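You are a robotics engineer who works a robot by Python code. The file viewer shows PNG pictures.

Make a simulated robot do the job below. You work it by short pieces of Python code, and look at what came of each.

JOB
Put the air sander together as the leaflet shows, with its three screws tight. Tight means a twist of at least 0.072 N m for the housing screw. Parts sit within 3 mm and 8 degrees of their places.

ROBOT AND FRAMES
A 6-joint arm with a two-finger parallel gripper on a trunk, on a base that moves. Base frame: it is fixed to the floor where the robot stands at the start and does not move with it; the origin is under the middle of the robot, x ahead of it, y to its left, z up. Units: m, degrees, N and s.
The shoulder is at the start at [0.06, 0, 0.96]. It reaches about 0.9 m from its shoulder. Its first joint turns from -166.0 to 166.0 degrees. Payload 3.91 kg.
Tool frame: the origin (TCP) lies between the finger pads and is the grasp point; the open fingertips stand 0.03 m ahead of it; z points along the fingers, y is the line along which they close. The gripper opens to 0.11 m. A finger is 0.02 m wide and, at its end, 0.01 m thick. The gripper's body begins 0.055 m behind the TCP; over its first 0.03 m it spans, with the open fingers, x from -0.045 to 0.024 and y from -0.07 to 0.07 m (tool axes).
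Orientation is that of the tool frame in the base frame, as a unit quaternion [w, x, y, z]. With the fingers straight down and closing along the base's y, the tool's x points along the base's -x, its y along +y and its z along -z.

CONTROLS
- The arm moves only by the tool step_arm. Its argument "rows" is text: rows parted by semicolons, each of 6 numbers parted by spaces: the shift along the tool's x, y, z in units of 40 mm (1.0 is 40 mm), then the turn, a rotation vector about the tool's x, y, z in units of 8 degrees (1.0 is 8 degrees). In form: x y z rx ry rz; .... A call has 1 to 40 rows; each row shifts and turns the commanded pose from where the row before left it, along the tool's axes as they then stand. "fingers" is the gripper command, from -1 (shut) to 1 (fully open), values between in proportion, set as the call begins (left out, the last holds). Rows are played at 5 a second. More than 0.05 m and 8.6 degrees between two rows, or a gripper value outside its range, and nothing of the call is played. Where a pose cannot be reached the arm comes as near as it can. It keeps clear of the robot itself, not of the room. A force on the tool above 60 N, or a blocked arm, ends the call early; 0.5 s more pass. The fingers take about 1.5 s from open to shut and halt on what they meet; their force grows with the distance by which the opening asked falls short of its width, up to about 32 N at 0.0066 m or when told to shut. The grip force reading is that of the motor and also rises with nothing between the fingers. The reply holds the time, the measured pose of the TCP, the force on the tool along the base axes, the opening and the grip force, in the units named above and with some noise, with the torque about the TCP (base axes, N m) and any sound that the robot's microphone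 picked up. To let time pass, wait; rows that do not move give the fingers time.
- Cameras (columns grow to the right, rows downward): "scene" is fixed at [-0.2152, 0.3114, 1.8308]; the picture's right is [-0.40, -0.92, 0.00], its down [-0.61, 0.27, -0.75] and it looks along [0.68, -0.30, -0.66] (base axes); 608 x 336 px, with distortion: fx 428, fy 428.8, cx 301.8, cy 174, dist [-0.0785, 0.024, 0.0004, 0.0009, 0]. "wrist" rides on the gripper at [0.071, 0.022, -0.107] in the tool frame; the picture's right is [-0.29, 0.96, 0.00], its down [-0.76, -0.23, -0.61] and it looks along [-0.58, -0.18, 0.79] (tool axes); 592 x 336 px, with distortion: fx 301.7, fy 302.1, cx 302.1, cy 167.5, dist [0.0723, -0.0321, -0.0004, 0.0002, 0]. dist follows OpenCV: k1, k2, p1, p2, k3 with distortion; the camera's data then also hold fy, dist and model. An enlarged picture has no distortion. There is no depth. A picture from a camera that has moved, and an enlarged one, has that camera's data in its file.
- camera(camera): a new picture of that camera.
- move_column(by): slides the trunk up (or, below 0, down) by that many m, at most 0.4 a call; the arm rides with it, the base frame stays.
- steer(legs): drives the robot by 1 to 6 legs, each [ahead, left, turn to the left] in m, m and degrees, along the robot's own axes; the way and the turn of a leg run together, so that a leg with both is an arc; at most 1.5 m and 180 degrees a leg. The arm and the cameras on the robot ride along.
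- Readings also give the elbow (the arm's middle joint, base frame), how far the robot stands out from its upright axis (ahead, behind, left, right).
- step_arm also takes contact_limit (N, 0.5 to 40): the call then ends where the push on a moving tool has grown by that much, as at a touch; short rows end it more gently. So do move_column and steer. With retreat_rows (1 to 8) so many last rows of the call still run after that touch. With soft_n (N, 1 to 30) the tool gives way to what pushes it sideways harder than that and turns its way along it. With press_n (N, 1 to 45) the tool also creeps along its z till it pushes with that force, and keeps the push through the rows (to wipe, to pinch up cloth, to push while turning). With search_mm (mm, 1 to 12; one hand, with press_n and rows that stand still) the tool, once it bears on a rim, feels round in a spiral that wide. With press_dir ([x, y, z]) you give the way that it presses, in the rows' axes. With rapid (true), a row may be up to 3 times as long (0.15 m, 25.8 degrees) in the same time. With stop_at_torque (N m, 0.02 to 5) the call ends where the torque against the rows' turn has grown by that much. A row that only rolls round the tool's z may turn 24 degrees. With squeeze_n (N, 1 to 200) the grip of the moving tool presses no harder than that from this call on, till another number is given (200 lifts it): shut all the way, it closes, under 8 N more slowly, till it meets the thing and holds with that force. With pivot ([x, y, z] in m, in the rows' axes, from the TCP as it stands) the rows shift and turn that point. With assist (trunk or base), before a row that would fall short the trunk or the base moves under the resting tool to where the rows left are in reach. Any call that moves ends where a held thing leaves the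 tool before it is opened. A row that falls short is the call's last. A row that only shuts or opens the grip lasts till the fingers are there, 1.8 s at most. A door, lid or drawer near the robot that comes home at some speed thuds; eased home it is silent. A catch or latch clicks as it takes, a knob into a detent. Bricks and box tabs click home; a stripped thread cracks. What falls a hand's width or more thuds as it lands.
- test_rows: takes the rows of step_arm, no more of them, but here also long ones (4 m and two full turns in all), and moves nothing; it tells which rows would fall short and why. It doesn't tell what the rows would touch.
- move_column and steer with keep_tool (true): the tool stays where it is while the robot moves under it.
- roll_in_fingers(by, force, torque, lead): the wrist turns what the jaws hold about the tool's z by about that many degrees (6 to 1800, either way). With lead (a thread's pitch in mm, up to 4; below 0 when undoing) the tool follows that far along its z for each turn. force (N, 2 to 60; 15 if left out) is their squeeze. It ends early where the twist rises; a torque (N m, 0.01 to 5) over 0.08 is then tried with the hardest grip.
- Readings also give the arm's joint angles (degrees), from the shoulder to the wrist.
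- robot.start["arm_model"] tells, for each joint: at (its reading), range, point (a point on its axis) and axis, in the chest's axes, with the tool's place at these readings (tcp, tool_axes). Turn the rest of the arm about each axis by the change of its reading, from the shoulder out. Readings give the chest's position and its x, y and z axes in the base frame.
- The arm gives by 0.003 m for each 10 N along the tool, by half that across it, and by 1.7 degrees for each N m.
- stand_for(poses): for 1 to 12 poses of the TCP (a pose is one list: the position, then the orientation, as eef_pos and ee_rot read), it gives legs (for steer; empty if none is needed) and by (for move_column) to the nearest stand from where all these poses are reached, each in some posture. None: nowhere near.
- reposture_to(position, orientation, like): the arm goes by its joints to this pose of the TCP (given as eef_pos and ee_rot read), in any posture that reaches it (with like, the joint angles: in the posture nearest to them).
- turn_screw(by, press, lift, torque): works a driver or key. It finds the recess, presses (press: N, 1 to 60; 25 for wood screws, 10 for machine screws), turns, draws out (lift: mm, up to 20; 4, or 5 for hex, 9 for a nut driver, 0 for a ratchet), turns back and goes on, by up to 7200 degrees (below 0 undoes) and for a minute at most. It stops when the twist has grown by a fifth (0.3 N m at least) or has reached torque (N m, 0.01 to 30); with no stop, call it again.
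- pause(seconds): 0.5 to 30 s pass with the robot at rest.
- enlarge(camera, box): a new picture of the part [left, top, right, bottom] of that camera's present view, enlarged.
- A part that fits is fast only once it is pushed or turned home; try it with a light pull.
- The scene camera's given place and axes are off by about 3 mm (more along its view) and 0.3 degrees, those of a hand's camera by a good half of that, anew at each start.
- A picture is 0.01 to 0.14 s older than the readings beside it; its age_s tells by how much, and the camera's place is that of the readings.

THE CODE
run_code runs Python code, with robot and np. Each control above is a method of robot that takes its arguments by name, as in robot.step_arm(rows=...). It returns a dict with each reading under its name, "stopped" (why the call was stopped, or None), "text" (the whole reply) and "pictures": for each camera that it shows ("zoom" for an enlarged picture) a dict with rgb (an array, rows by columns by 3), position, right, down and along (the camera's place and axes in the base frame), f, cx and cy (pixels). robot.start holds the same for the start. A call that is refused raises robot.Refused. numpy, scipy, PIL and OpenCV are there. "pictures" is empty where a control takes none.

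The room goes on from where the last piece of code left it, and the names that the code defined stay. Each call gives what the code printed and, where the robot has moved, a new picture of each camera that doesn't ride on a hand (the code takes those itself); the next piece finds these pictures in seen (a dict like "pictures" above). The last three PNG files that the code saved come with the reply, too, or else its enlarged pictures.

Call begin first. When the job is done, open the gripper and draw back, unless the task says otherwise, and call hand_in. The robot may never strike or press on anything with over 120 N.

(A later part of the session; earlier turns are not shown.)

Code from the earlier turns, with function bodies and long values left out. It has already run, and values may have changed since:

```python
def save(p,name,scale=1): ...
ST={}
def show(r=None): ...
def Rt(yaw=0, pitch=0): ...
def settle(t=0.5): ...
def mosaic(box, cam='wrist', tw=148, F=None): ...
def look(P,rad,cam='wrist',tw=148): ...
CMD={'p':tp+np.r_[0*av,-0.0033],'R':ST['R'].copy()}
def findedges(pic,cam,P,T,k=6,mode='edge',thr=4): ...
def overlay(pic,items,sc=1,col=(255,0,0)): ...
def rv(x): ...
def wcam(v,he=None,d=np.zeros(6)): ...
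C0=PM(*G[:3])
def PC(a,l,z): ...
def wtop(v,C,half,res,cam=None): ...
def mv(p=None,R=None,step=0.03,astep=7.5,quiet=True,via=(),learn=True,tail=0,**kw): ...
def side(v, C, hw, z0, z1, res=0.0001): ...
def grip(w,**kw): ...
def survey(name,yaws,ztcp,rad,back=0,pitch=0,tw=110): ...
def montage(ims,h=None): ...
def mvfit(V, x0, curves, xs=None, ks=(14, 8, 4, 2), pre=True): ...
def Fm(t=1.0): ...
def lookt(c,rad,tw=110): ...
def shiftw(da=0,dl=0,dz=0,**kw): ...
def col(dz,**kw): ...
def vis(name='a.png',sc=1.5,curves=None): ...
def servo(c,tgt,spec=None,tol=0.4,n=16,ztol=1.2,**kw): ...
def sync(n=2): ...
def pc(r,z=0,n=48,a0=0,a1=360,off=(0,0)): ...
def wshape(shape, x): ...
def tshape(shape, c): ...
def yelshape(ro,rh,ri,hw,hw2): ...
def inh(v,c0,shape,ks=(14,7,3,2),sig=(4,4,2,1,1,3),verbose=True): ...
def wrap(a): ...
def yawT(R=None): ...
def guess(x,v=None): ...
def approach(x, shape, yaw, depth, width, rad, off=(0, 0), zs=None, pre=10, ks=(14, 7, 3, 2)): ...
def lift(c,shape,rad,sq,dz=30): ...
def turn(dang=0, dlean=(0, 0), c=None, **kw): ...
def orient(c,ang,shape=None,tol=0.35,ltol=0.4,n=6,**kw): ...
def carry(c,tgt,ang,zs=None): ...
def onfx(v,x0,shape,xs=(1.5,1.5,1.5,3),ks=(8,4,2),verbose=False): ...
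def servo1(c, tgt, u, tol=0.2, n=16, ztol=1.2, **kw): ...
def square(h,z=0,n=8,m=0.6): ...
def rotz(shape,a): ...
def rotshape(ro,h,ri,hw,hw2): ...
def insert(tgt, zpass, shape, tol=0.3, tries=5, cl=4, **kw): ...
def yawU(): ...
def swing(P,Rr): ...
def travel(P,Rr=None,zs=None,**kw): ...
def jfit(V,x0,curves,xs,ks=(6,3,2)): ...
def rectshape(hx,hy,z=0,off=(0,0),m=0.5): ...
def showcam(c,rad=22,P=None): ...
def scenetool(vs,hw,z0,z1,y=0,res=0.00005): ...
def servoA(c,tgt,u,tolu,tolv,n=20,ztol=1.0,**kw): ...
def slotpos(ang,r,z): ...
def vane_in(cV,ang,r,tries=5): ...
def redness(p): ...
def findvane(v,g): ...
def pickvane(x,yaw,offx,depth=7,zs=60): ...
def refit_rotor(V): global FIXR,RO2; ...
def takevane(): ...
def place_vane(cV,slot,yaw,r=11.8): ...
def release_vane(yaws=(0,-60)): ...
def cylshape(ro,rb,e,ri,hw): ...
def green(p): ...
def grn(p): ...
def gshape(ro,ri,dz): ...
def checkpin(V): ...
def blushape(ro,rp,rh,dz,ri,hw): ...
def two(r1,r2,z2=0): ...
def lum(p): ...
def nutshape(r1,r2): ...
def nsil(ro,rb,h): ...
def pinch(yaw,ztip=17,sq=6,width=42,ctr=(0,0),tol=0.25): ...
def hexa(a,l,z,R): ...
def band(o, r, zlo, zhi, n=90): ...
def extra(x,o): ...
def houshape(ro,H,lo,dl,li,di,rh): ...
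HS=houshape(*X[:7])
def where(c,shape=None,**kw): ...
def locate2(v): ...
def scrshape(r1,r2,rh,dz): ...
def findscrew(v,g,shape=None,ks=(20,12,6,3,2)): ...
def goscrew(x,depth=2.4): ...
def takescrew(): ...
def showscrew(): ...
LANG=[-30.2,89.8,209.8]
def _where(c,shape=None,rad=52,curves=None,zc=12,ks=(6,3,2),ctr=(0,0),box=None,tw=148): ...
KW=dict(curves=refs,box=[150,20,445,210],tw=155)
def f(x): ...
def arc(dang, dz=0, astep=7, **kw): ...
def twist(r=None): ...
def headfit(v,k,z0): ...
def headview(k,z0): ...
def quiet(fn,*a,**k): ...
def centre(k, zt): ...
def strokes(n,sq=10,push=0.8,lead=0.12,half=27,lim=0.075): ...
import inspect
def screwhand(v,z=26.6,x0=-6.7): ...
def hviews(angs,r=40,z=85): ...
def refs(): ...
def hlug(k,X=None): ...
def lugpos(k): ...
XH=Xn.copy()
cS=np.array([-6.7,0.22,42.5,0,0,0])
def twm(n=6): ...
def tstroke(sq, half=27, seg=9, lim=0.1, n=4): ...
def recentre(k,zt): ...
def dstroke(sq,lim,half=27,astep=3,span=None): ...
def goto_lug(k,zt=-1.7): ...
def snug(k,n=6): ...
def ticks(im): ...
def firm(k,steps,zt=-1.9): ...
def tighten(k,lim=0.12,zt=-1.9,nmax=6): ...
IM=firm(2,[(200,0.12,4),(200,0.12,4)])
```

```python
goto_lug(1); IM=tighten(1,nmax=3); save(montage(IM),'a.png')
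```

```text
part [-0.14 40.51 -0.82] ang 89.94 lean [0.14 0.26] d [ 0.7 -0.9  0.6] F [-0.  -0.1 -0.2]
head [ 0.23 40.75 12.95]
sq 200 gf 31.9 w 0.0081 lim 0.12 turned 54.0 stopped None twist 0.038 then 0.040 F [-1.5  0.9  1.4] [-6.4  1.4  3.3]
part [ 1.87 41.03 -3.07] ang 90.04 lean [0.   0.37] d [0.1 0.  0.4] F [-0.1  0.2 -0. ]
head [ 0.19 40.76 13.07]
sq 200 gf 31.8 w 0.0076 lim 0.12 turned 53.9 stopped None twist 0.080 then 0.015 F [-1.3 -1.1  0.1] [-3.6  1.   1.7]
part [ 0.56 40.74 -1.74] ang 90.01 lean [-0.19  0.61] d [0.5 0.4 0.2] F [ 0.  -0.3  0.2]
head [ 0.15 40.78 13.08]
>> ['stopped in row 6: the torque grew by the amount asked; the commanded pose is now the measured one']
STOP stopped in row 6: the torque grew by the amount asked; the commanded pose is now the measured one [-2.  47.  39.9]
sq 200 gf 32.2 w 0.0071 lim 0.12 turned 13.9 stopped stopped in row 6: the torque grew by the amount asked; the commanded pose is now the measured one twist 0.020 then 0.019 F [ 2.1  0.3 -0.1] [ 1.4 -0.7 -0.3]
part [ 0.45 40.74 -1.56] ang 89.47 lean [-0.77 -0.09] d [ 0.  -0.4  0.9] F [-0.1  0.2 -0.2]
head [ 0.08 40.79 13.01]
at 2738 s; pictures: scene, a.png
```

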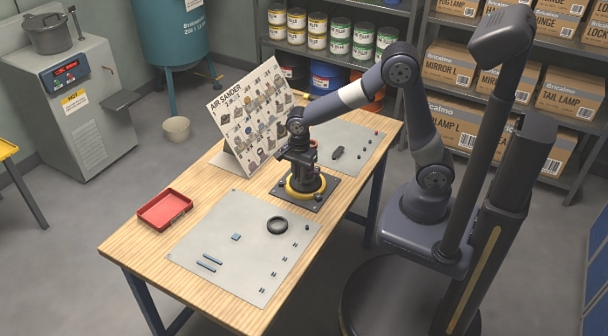

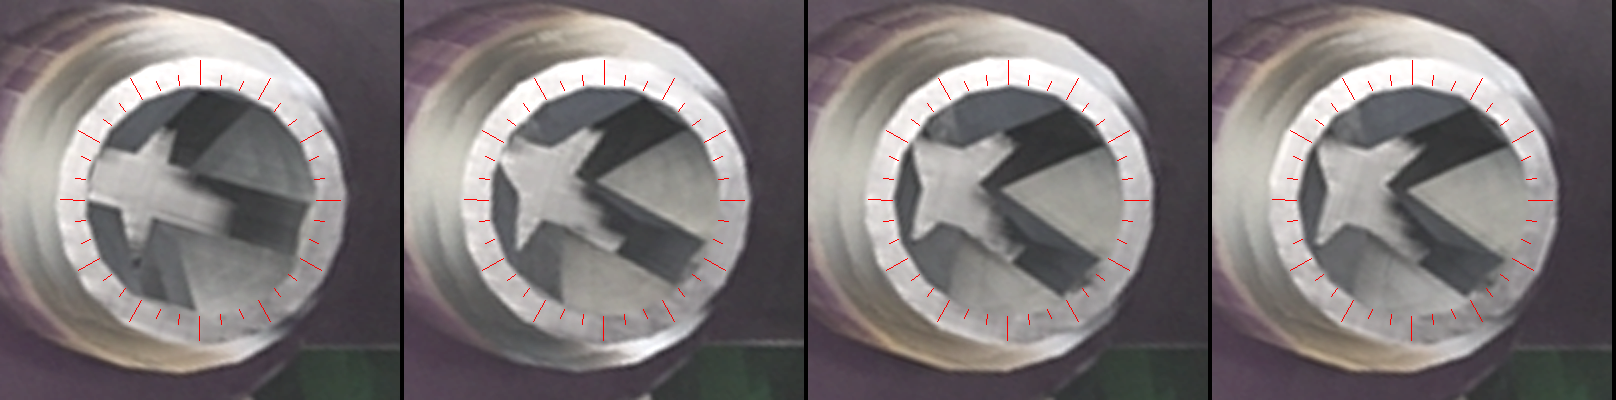

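```python
quiet(orient,cS,LANG[1],**KW)
IM=firm(1,[(200,0.12,4),(200,0.12,4)]); save(montage(IM),'a.png')
```

```text
part [ 0.06 40.31 -1.65] ang 89.88 lean [ 0.11 -0.07] d [0.4 0.1 0.6] F [-0.3 -0.  -0.3]
head [ 0.12 40.79 12.98]
>> ['stopped in row 5: the torque grew by the amount asked; the commanded pose is now the measured one']
STOP stopped in row 5: the torque grew by the amount asked; the commanded pose is now the measured one [-1.5 47.2 39.2]
sq 200 gf 31.7 w 0.0073 lim 0.12 turned 13.6 stopped stopped in row 5: the torque grew by the amount asked; the commanded pose is now the measured one twist 0.011 then -0.005 F [ 0.4 -0.7  1.7] [ 1.  -0.6  0.1]
part [ 0.15 40.29 -1.28] ang 89.60 lean [-0.31 -0.01] d [0.2 0.2 0.7] F [0.3 0.  0.1]
head [ 0.19 40.76 13.05]
>> ['stopped in row 5: the torque grew by the amount asked; the commanded pose is now the measured one']
STOP stopped in row 5: the torque grew by the amount asked; the commanded pose is now the measured one [-2.1 47.7 41.3]
sq 200 gf 32.1 w 0.0078 lim 0.12 turned 13.2 stopped stopped in row 5: the torque grew by the amount asked; the commanded pose is now the measured one twist 0.036 then 0.020 F [0.7 0.  0.2] [ 0.2 -0.7  0.1]
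part [-0.02 41.38 -0.84] ang 89.57 lean [-0.36 -0.42] d [ 0.9 -0.2  1. ] F [-0.2 -0.2 -0.4]
head [ 0.14 40.78 13.06]
at 2769 s; pictures: scene, a.png
```

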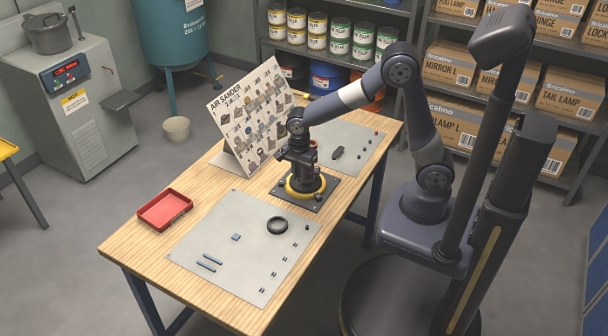

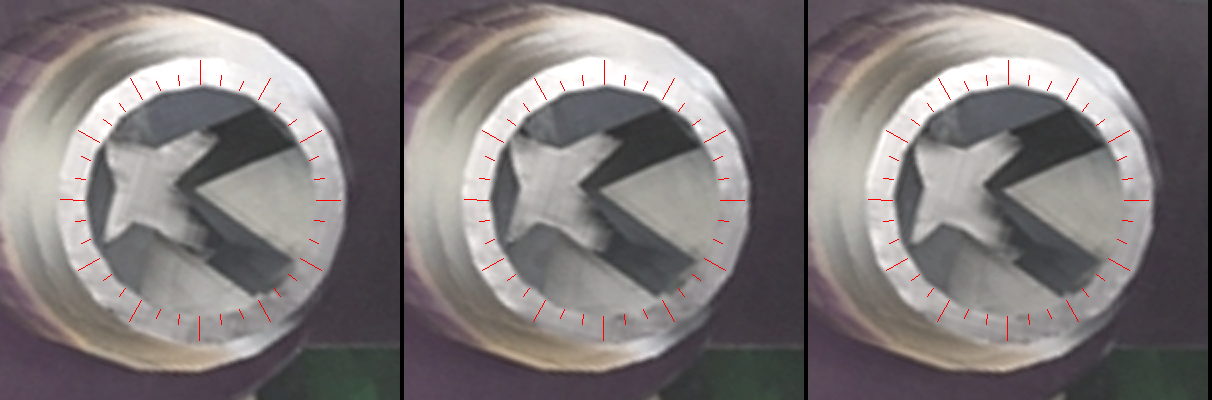

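```python
goto_lug(0); IM=firm(0,[(200,0.11,3),(200,0.11,3)]); save(montage(IM),'a.png')
```

```text
part [ 35.15 -19.96  -1.12] ang -30.37 lean [0.07 0.17] d [0.4 0.1 0.8] F [-0.4 -0.1 -0.1]
head [ 35.22 -20.53  13.13]
sq 200 gf 31.9 w 0.008 lim 0.11 turned 54.0 stopped None twist 0.082 then 0.002 F [ 0.1 -2.9  0.4] [ 0.5 -0.  -0.1]
part [ 35.14 -20.64  -2.48] ang -30.24 lean [-0.06  0.17] d [-0.4  0.4  0.5] F [-0.2  0.3  0.2]
head [ 35.19 -20.57  13.02]
>> ['stopped in row 4: the torque grew by the amount asked; the commanded pose is now the measured one']
STOP stopped in row 4: the torque grew by the amount asked; the commanded pose is now the measured one [ 40.7 -21.5  40.6]
sq 200 gf 31.9 w 0.0074 lim 0.11 turned 8.5 stopped stopped in row 4: the torque grew by the amount asked; the commanded pose is now the measured one twist -0.059 then 0.020 F [0.2 1.9 0.1] [ 0.8 -0.1  0. ]
part [ 35.07 -20.43  -1.84] ang -30.20 lean [-0.03  0.15] d [ 0.6  0.  -0.2] F [ 0.5 -0.2 -0.2]
head [ 35.28 -20.48  13.1 ]
at 2820 s; pictures: scene, a.png
```

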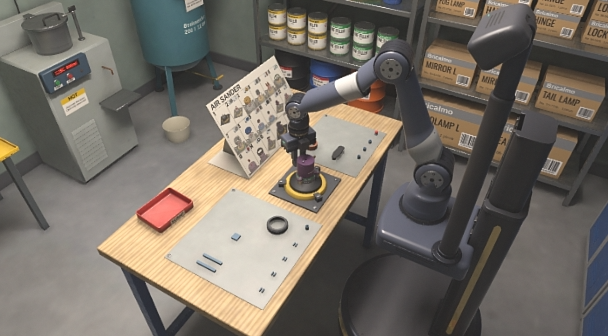

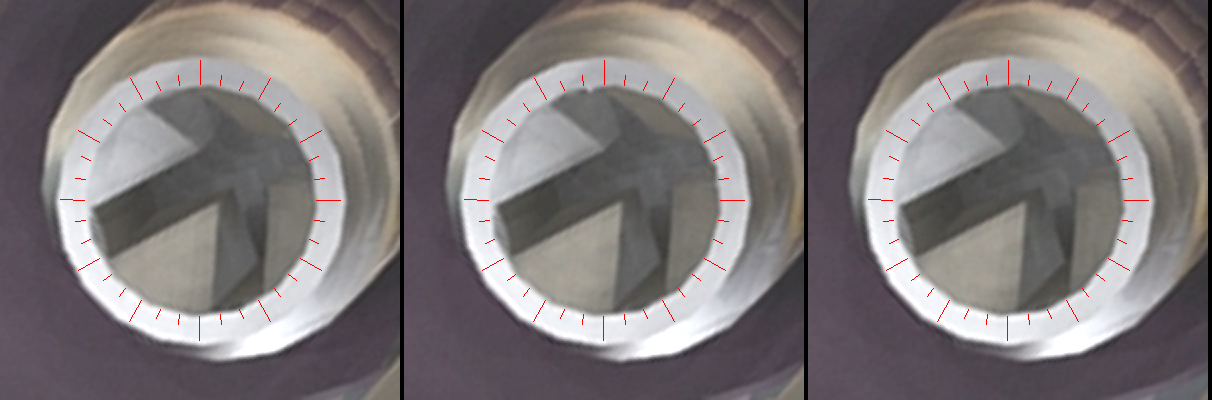

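```python
grip(18); sync(); shiftw(0,0,20); mv(np.r_[CMD['p'][:2],C0[2]+0.135]); grip(70)
VH3=[]
for y in (120,30,-60):
    Rr=Rt(y,0); travel(PC(0,0,125)+Rr[:,0]*0.01,Rr,zs=130); settle(); v=mosaic([150,0,445,230],tw=155); locate2(v); VH3.append(v)
XH=jfit(VH3,XH,lambda x:wshape(HS,x),[3,3,2,3,2,2],ks=(10,6,3,2)); print(XH.round(2)); USEH=True
save(overlay(VH3[1],[(0,VH3[1]['C'],*s) for s in wshape(HS,XH)],1.2),'a.png')
save(montage([wtop(v,PC(0,0,62.7),0.033,0.00015) for v in VH3]),'c.png')
grip(50); V=survey('valve',[-45,0,45],55,18); save(montage(V),'b.png')
```

```text
fit n 255 of 612 med 0.34 inl 0.83
[ 0.27  0.41  9.05 89.76  0.1   0.03]
at 2846 s; pictures: scene, a.png, c.png, b.png
```

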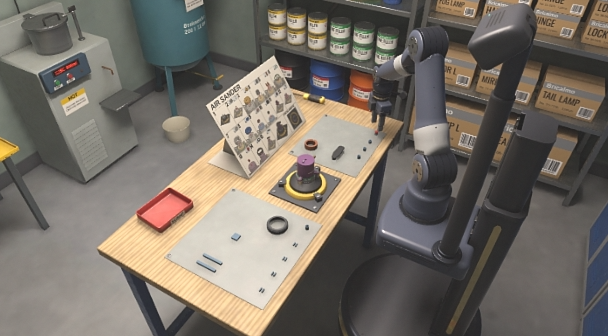

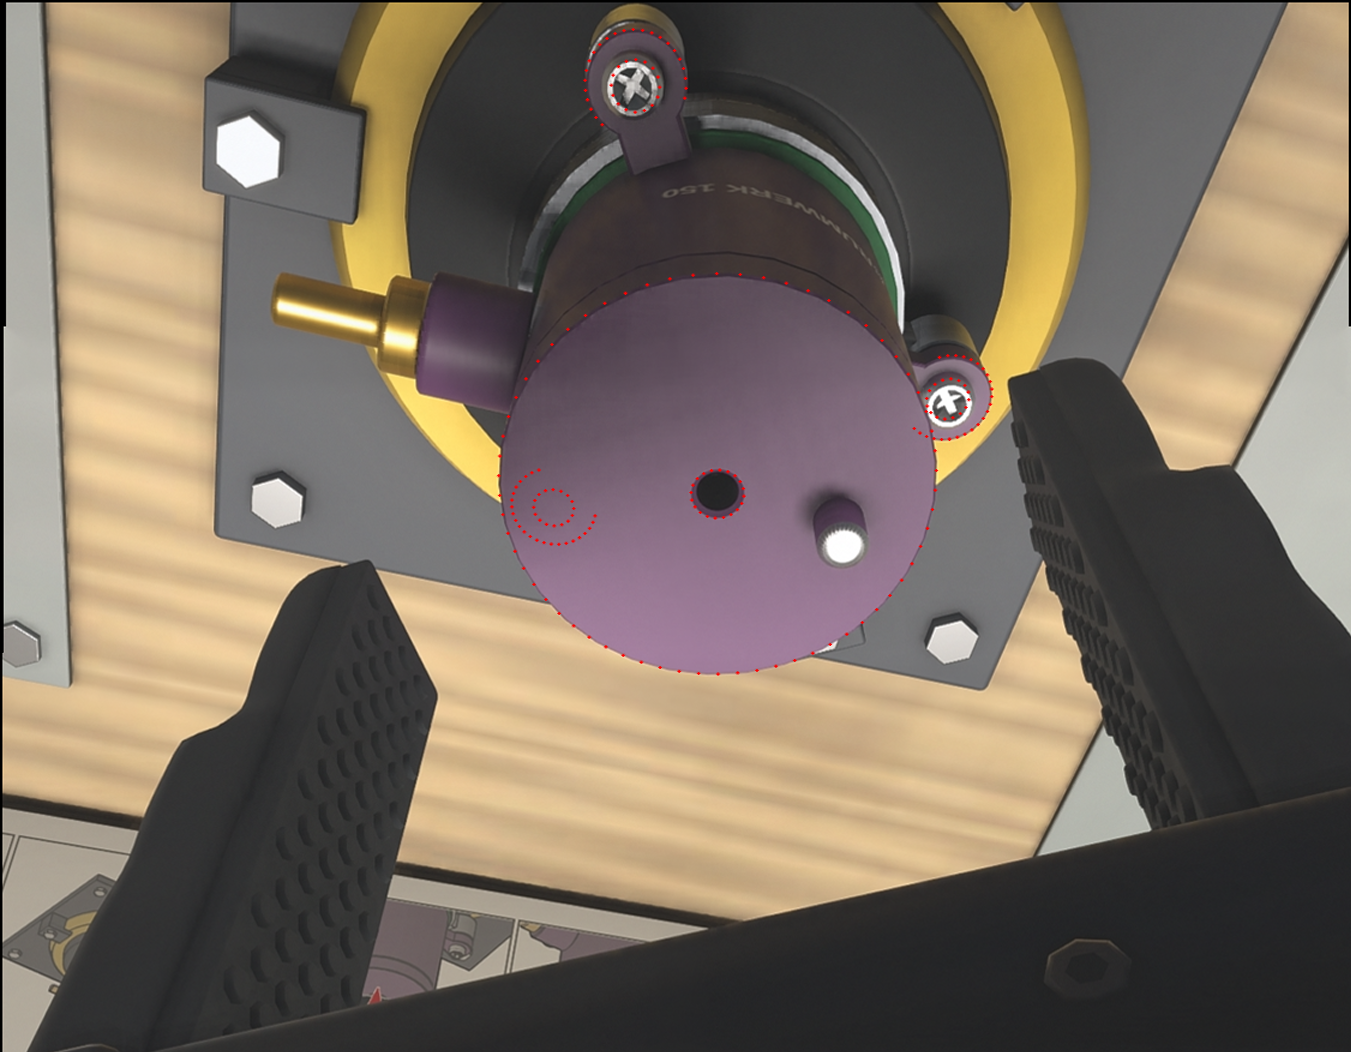

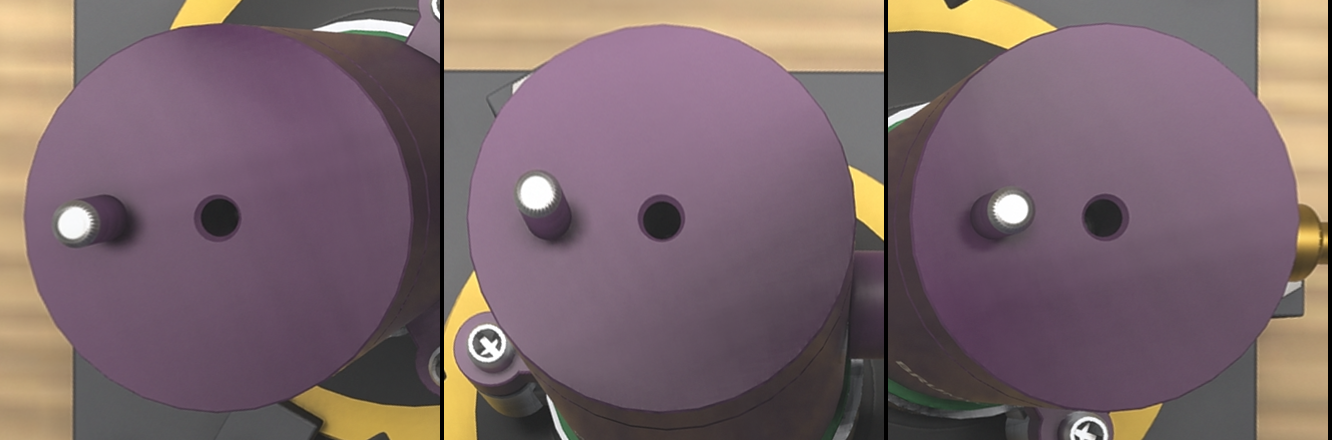

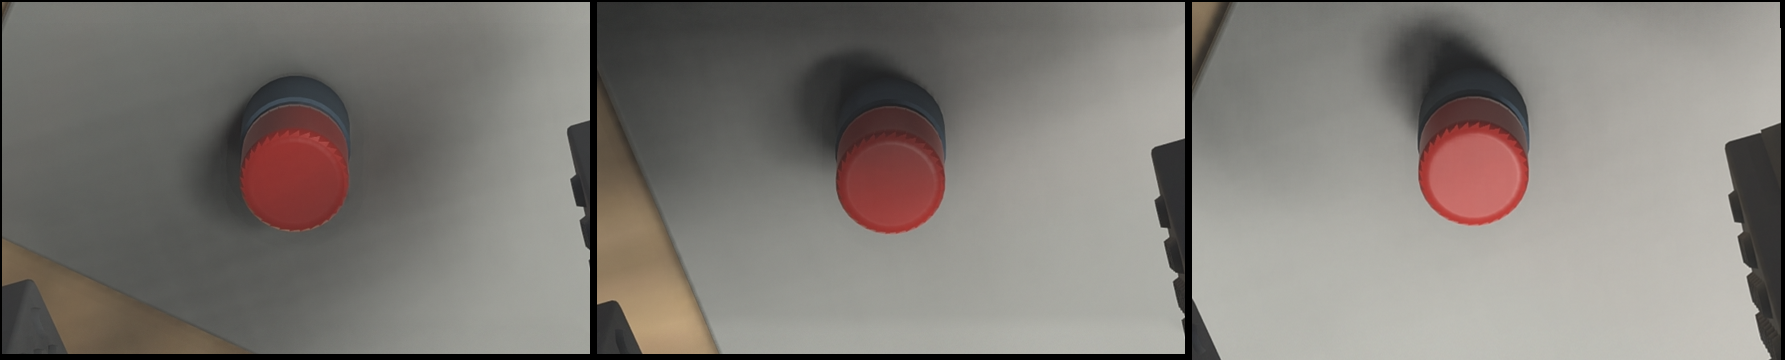

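```python
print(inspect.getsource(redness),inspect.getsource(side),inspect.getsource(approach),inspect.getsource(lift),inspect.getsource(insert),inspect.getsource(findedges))
def btnshape(r1,h,r2): return [pc(r1,-0.7,36),pc(r1,-h,36)]
BT=mvfit(V,[-101.3,-408.8,-42,5.7,8,6],lambda x:wshape(btnshape(*x[3:]),np.r_[x[:3],0])+wshape([pc(x[5],0,36)],[x[0],x[1],-59.6,0]),xs=[3,3,3,1,2,1])
BTS=btnshape(*BT[3:])
save(montage([overlay(v,[(0,v['C'],*s) for s in wshape(BTS,np.r_[BT[:3],0])+wshape([pc(BT[5],0,36)],[BT[0],BT[1],-59.6,0])],2)[100:550,400:800] for v in V]),'a.png')
PG=jfit(VH3,[0.3,17,71,3.0],lambda x:wshape([pc(x[3],-0.8,24)],np.r_[x[:3],0]),[2,2,2,0.5],ks=(10,6,3,2)); print(PG)
save(montage([wtop(v,PC(*PG[:3]),0.01,0.00005) for v in VH3]),'b.png')
```

```text
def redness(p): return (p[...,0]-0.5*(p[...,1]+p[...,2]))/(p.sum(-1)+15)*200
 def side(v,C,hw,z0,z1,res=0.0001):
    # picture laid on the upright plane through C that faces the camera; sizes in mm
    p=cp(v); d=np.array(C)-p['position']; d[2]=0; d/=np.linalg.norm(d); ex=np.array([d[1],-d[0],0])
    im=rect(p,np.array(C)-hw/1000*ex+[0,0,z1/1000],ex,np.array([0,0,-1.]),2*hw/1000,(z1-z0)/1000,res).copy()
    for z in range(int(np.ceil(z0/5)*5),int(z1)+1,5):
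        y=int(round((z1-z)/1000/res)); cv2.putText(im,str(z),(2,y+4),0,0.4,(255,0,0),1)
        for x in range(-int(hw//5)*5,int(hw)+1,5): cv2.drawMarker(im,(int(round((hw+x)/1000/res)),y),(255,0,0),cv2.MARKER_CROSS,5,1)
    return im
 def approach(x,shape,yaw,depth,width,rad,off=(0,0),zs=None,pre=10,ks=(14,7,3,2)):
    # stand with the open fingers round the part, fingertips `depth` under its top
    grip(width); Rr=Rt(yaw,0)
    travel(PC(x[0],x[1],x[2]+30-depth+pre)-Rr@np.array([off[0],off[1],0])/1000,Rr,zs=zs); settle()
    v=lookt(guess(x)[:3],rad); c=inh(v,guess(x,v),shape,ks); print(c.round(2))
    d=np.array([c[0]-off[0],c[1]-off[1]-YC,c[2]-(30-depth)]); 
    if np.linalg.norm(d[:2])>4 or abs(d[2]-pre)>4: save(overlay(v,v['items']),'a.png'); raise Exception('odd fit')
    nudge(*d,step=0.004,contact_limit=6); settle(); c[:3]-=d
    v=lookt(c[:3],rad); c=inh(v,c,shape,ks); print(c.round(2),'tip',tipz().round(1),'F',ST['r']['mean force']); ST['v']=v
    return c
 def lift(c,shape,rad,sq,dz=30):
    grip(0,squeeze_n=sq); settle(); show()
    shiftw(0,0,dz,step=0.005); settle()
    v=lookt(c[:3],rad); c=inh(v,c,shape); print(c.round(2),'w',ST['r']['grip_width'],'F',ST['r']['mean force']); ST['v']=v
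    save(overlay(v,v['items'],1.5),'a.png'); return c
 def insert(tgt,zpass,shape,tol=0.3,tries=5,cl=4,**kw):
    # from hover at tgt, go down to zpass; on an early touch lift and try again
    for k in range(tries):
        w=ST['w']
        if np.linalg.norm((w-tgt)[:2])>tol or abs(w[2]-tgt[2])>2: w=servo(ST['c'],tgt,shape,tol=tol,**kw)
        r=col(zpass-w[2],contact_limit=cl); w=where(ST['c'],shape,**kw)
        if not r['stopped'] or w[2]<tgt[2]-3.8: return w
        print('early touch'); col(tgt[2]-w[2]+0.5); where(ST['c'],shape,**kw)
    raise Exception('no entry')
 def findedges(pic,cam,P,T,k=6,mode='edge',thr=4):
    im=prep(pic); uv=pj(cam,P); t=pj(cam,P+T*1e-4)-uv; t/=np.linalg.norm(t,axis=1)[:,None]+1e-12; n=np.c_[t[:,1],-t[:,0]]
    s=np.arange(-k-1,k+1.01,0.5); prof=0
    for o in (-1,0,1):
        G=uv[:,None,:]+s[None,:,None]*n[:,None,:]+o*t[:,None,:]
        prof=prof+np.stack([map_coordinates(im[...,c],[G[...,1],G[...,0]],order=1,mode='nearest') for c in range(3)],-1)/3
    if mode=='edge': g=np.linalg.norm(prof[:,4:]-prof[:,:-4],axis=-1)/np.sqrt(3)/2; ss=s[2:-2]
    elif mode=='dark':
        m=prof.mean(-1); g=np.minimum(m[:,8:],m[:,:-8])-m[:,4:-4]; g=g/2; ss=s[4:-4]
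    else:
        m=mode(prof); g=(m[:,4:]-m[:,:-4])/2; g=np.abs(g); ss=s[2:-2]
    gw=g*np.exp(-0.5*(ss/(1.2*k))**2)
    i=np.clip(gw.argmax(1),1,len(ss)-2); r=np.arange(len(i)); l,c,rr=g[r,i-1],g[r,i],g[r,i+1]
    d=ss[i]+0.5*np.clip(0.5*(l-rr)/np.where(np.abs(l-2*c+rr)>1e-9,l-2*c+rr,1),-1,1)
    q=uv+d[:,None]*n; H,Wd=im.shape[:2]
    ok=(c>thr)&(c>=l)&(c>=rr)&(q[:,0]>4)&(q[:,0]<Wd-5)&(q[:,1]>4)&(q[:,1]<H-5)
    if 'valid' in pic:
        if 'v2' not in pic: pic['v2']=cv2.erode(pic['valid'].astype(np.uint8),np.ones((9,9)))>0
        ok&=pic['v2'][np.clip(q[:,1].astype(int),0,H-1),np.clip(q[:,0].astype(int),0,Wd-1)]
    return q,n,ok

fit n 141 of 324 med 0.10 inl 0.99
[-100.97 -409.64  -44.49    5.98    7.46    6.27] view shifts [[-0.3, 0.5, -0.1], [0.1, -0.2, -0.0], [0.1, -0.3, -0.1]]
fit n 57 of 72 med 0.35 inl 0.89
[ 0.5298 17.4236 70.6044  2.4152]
at 2846 s; pictures: a.png, b.png
```

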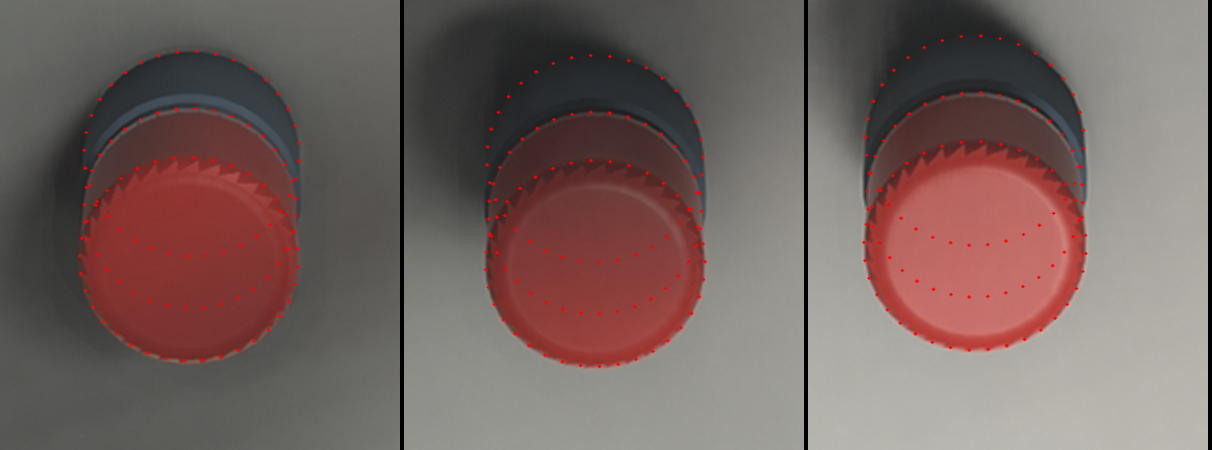

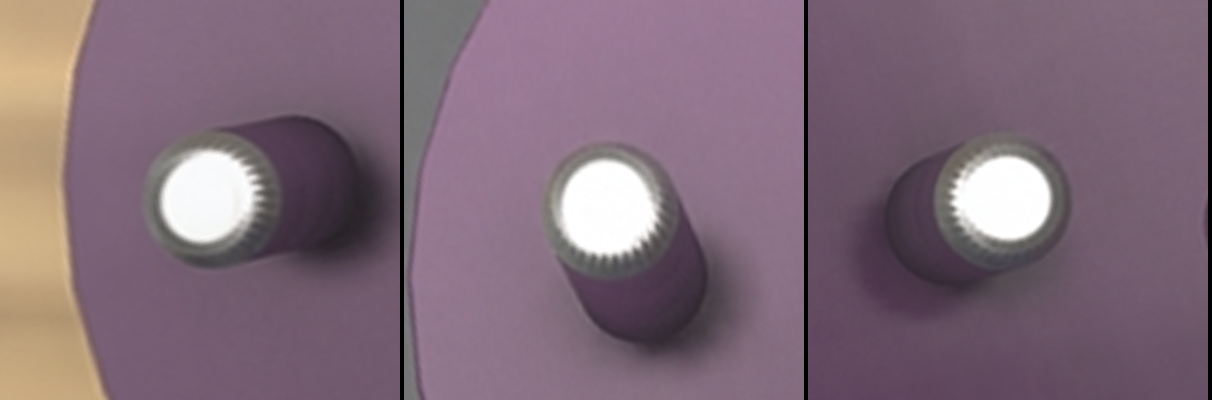

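```python
c=approach(np.r_[BT[:3],0],BTS,0,5.5,24,14,zs=100); save(overlay(ST['v'],ST['v']['items'],1.5),'b.png')
print(c)
```

```text
fit n 41 of 72 med 0.11 inl 1.00
[   0.01   -0.92   35.15   -0.02    0.52 -179.95]
fit n 41 of 72 med 0.12 inl 0.98
[   0.13    1.21   24.25   -0.34    0.85 -179.95] tip [-100.5 -410.9  -50.5] F [0.4, -0.26, 0.18]
[   0.1338    1.2141   24.2469   -0.3412    0.8458 -179.9544]
at 2853 s; pictures: scene, b.png
```

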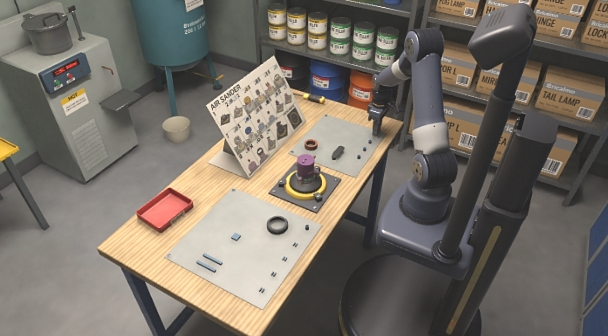

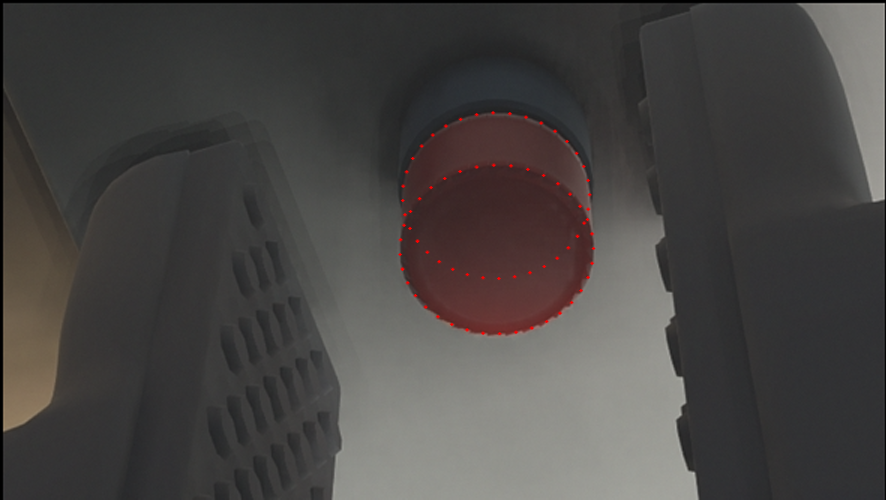

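```python
for i in range(6):
    d=np.array([c[0],c[1]-0.2,0])
    if abs(d[1])<0.4: break
    p1=CMD['p']+CMD['R']@(d*0.8)/1000; mv(p1,via=[(p1+[0,0,0.003],CMD['R'])],learn=False); settle()
    v=lookt(c[:3],14); g=c.copy(); g[:2]=[0,0.3]; c=inh(v,g,BTS,sig=(4,4,0.5,0.1,0.1,3)); print(c.round(2))
grip(0,squeeze_n=20); print(Fm()); show(); col(14,contact_limit=8); shiftw(0,0,25); settle()
v=lookt(c[:3],14); cB=inh(v,c,BTS,sig=(4,4,0.5,0.5,0.5,3)); print(cB.round(2)); save(overlay(v,v['items'],1.5),'b.png')
vs=showcam([0,0,30],P=PC(-20,-290,90)); save(scenetool(vs,18,15,50),'a.png')
```

```text
fit n 40 of 72 med 0.10 inl 0.97
[   0.83    0.44   24.23   -0.34    0.84 -179.95]
[ 0.09 -0.23  1.07]
p [ 0.9466 -0.5339  0.8404] yaw 37.09 tilt [ 0.07 -0.22] F [-0.7, 0.0, 0.8] M [-0.01, 0.02, 0.0] w 0.011 gf 19.0 stop None
fit n 26 of 72 med 0.17 inl 1.00
[   0.93    0.05   24.24   -0.35    0.52 -179.96]
at 2864 s; pictures: scene, b.png, a.png
```

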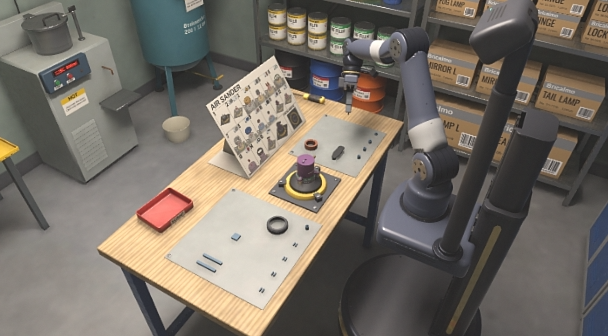

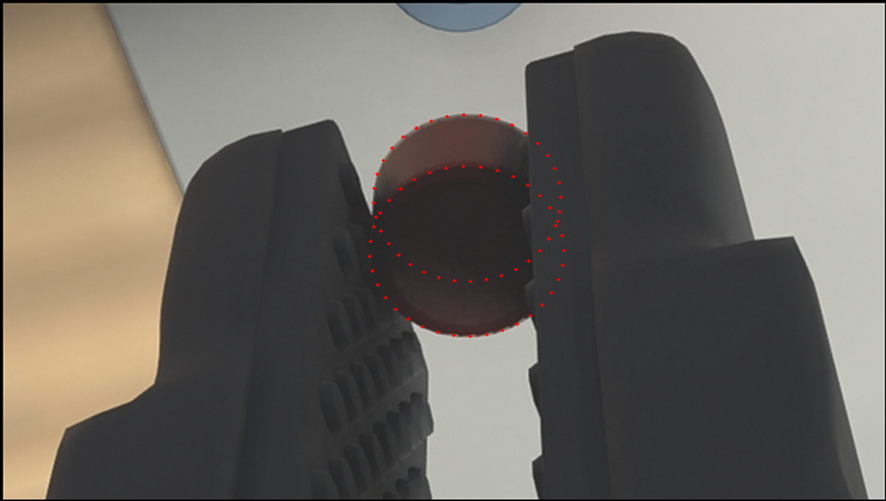

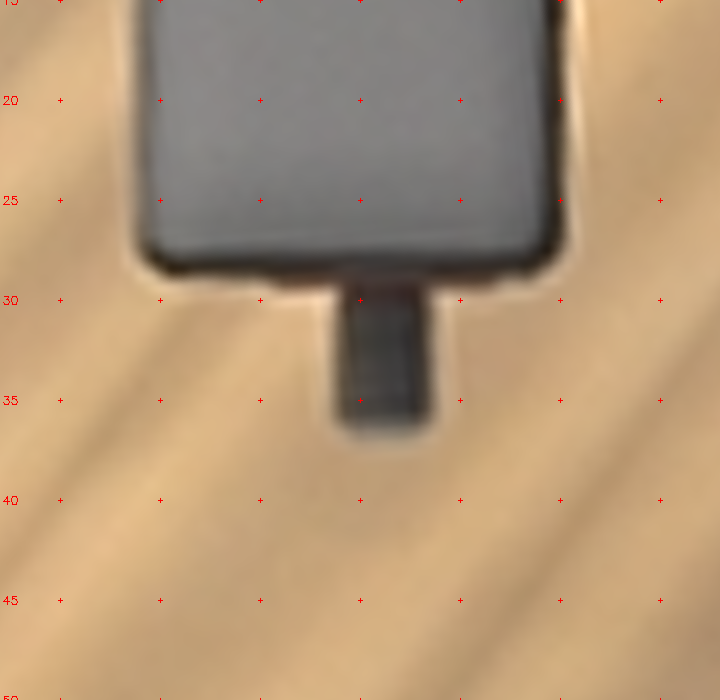

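```python
mv(CMD['p']+[0,0,0.05],Rt(29,0))
cV_=np.array([1.55,0.2,38.0,0,0,0]); HC=XH[:2]+53.74*np.radians(XH[4:6]); ZT=XH[2]+53.74; print(HC,ZT)
KW2=dict(curves=refs,box=[150,0,445,200],tw=155)
carry(cV_,[*HC,ZT+30],-90,zs=135); w=where(cV_,**KW2); orient(cV_,-90.2,**KW2); w=ST['w']
shiftw(HC[0]-w[0],HC[1]-w[1],ZT+10-w[2]); w=where(cV_,**KW2); vis(curves=refs())
```

```text
[0.3576 0.4368] 62.79406422309872
part [ 0.8   0.16 92.19] ang -89.91 lean [-0.04 -0.11] d [-0.4 -0.7 -0.3] F [ 0.1  0.4 -0.3]
part [-0.1   1.45 72.88] ang -89.92 lean [-0.09 -0.04] d [ 0.5 -0.4 -0.1] F [-0.1  0.2  0. ]
at 2871 s; pictures: scene, a.png
```

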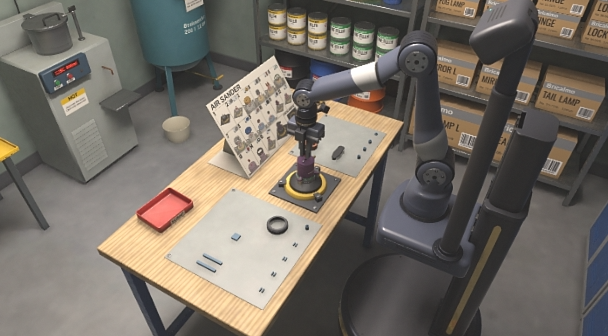

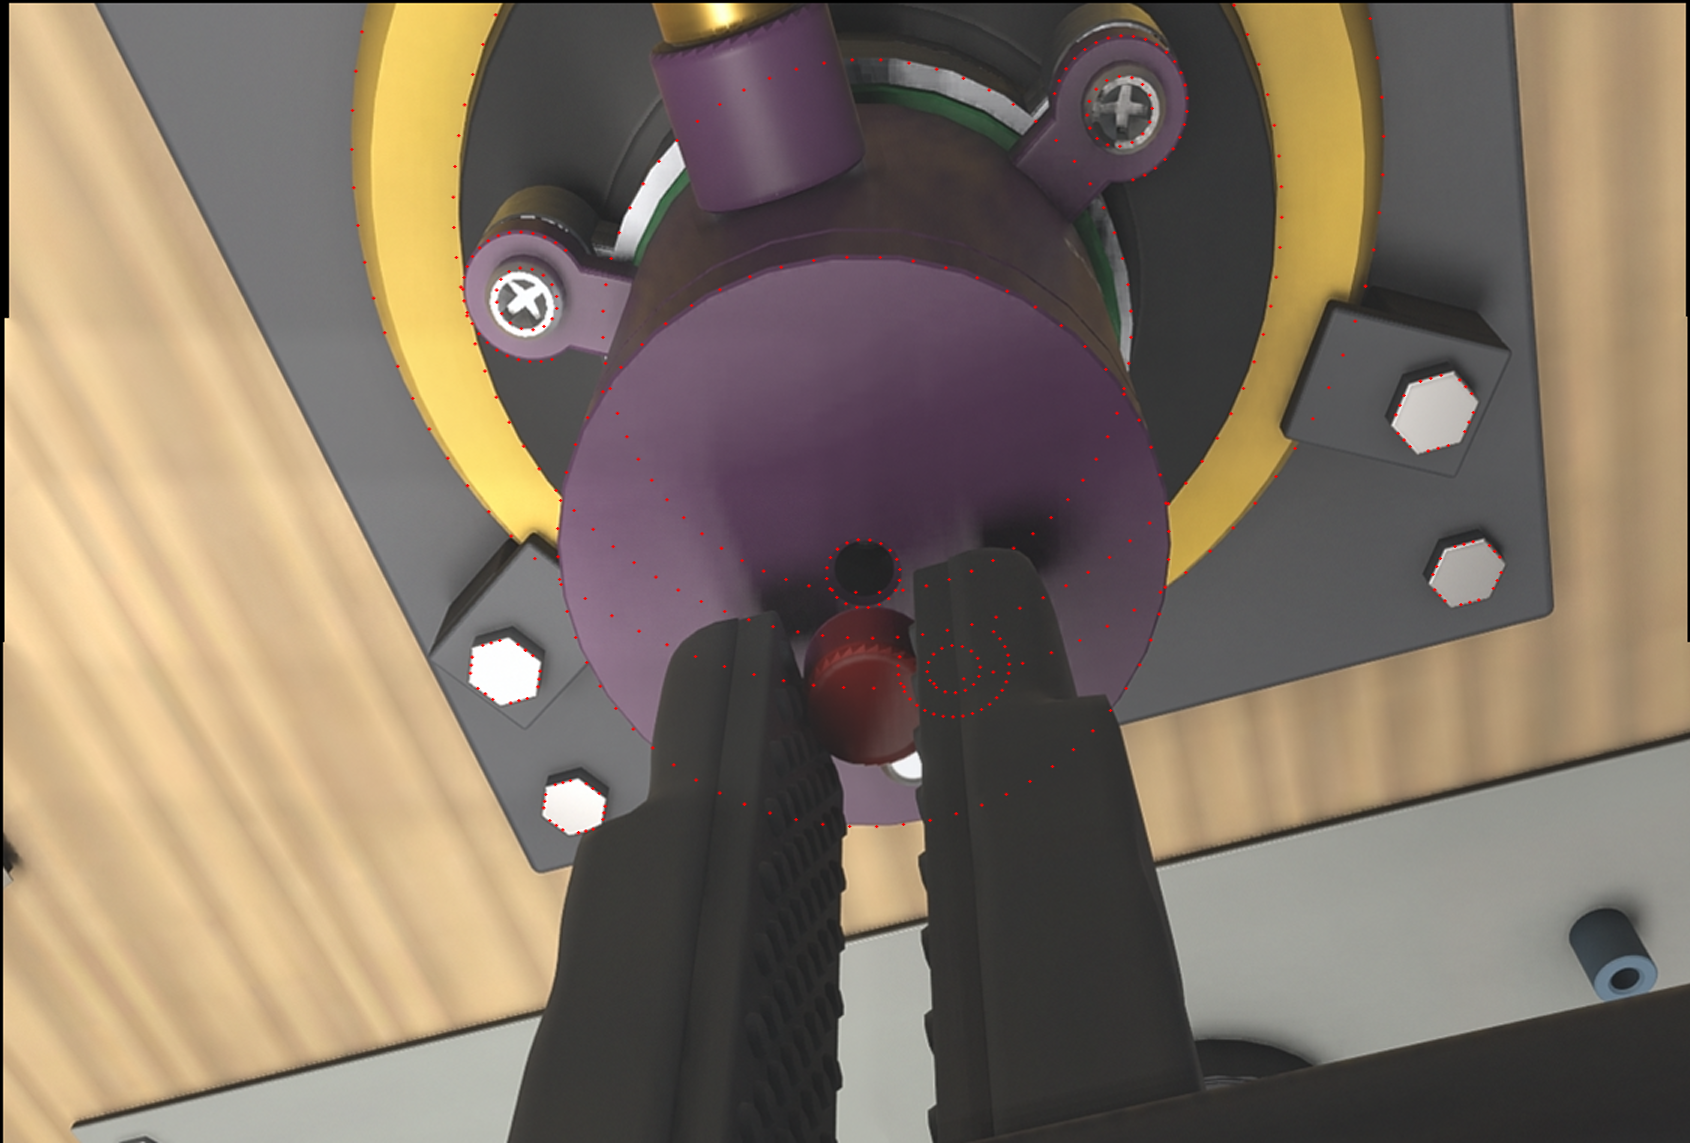

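```python
servo(cV_,[*HC,ZT+2.6],tol=0.38,**KW2)
col(-13,contact_limit=4); w=where(cV_,**KW2); print(ZT-w[2]); vis(curves=refs())
```

```text
part [ 0.78 -0.48 65.69] ang -89.92 lean [-0.06  0.03] d [-0.1  0.  -0.1] F [ 0.3  0.1 -0.3]
part [-0.09 -0.47 66.18] ang -89.90 lean [-0.05 -0.06] d [ 0.7 -0.4  0.5] F [-0.1  0.1 -0. ]
part [ 0.13 -0.49 65.26] ang -89.92 lean [-0.06  0.01] d [ 0.1 -0.  -0. ] F [-0.  -0.   0.3]
part [ 0.29  0.05 65.7 ] ang -89.90 lean [-0.04 -0.09] d [ 0.5  0.2 -0.3] F [-0.1  0.  -0. ]
part [-0.46  0.35 65.71] ang -89.94 lean [-0.04 -0.04] d [ 0.3 -0.1  1. ] F [-0.3  0.2  0.1]
part [-0.17  0.69 64.62] ang -89.91 lean [-0.04 -0.03] d [ 0.8 -0.4  0.1] F [-0.2 -0.  -0.1]
part [ 0.43  0.48 65.4 ] ang -89.93 lean [-0.07 -0.02] d [-0.   0.1  0.2] F [ 0.3  0.3 -0.1]
>> ['stopped: the force on the tool changed by as much as was asked; the commanded pose is now the measured one']
STOP the force on the tool changed by as much as was asked; the commanded pose is now the measured one
part [ 0.22  0.79 56.21] ang -89.89 lean [-0.1   0.05] d [-0.2 -0.2  0.6] F [ 0.9 -0.2  1.4]
6.582261483006647
at 2882 s; pictures: scene, a.png
```

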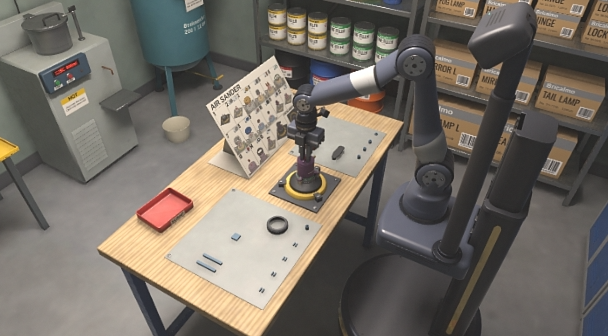

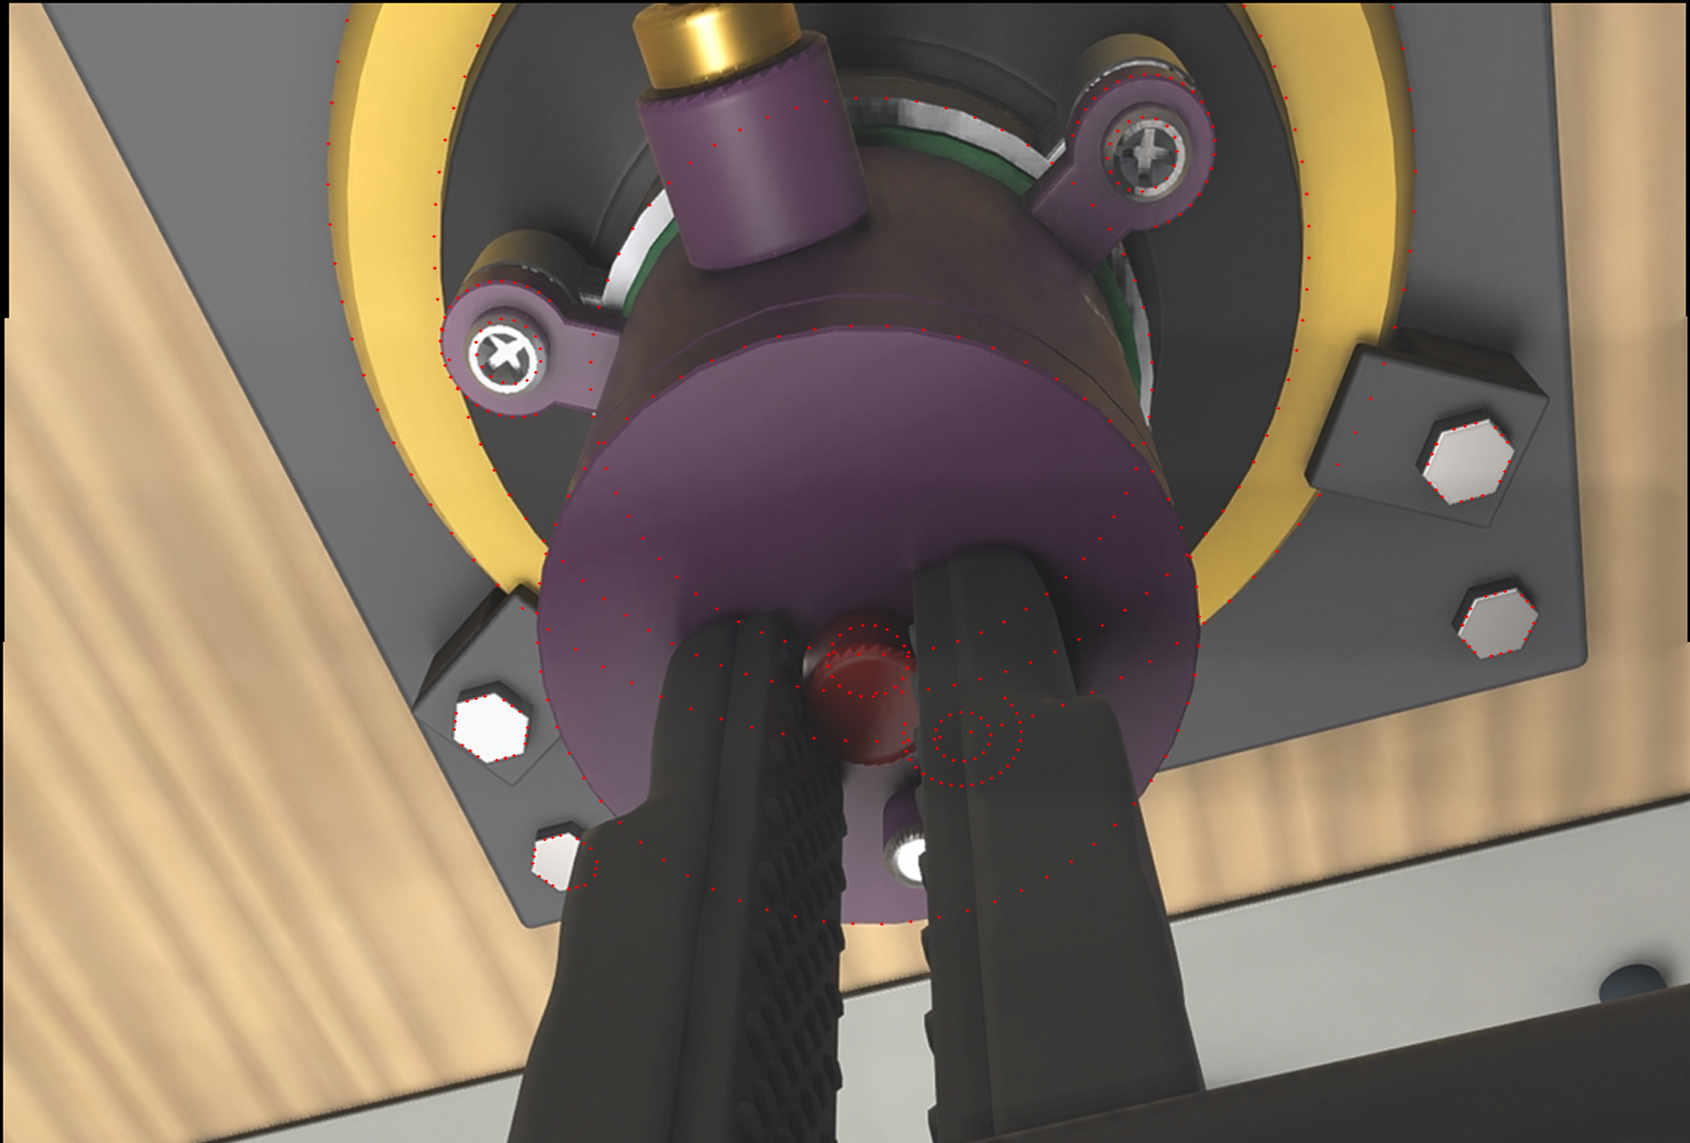

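```python
r=mv(tail=6,press_n=10); print(r['text'][-300:]); w=where(cV_,**KW2); shiftw(0,0,3); print(Fm()); grip(26); sync(); shiftw(0,0,14); 
def btnview():
    w=where(cV_,**KW2); v=ST['v']; v2=look(PC(*HC,ZT+6),0.012,tw=99); v2['C']=wcam(v2,d=v['d'])
    x=jfit([v2],[*HC,ZT+7.5],lambda x:wshape(BTS,np.r_[x,0]),[0.1,0.1,3],ks=(10,6,3,2)); print('button top above housing',(x[2]-ZT).round(2),x.round(2))
    return overlay(v2,[(0,v2['C'],*s) for s in wshape(BTS,np.r_[x,0])],1.5)
save(btnview(),'a.png')
```

```text
bout the tool's z of: [240.0, -90.0]
trunk travel left (down, up): [-0.43, 0.16]
robot x, y, heading: [0.4754, -0.4983, 36.6]
stands out: [0.511, 0.296, 0.296, 0.296]
chest position: [0.4741, -0.4967, 0.9866]
chest axes: [[0.8006, 0.5992, -0.0003], [-0.5992, 0.8006, -0.0005], [-0.0001, 0.0006, 1.0]]
part [ 0.18  0.74 56.2 ] ang -89.90 lean [-0.2   0.04] d [-0.2 -0.3  0.6] F [ 0.2 -0.6  8.8]
[ 0.62 -1.86  1.07]
part [ 0.72  0.06 69.42] ang -89.89 lean [0.06 0.18] d [-0.6  0.   1.2] F [-0.5 -0.4 -0.1]
fit n 17 of 72 med 0.34 inl 0.94
button top above housing 8.6 [ 0.32  0.47 71.4 ]
at 2888 s; pictures: scene, a.png
```

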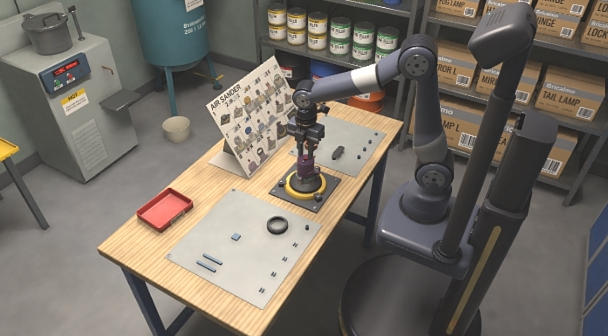

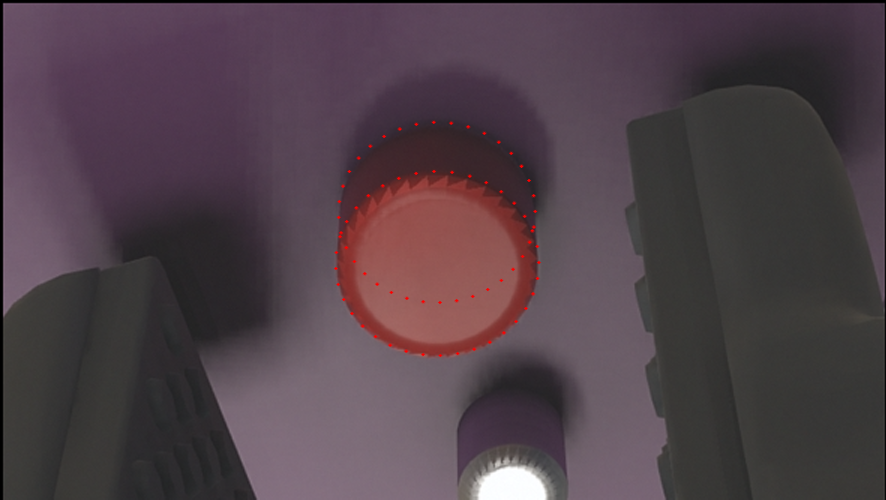

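```python
cT=np.array([0,0.2,30.7,0,0,0])
grip(0,squeeze_n=200); w=where(cT,**KW2); shiftw(HC[0]-w[0],HC[1]-1-w[1],ZT+12-w[2]); w=where(cT,**KW2)
col(-6,contact_limit=4); w=where(cT,**KW2)
for f in (10,18):
    r=mv(tail=6,press_n=f); w=where(cT,**KW2); print(f,w[2]-ZT)
shiftw(0,0,10); sync(); grip(26); save(btnview(),'a.png')
```

```text
part [ 0.28  1.35 76.49] ang -89.90 lean [0.08 0.14] d [-0.2 -0.1  0.7] F [-0.1 -0.1 -0.1]
part [ 0.96  0.   74.78] ang -89.90 lean [0.09 0.16] d [0.2 0.2 0.8] F [ 0.2 -0.   0. ]
>> ['stopped: the force on the tool changed by as much as was asked; the commanded pose is now the measured one']
STOP the force on the tool changed by as much as was asked; the commanded pose is now the measured one
part [ 0.01 -0.08 70.86] ang -89.89 lean [-0.04  0.06] d [ 0.7 -0.1  0.2] F [ 0.6 -0.3  1.2]
part [ 0.   -0.08 70.76] ang -89.88 lean [-0.    0.02] d [ 0.6 -0.1  0.3] F [-3.   0.4 11.1]
10 7.965687183494687
part [ 0.01 -0.09 70.73] ang -89.88 lean [-0.08 -0.01] d [ 0.6 -0.2  0.3] F [-3.5 -0.2 18.2]
18 7.936355594657691
part [ 0.16 -1.39 66.29] ang -89.90 lean [0.12 0.25] d [-0.3 -0.9  0.2] F [ 0.  -0.1 -0.2]
fit n 26 of 72 med 0.43 inl 0.85
button top above housing 8.33 [ 0.05  0.53 71.12]
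at 2898 s; pictures: scene, a.png
```

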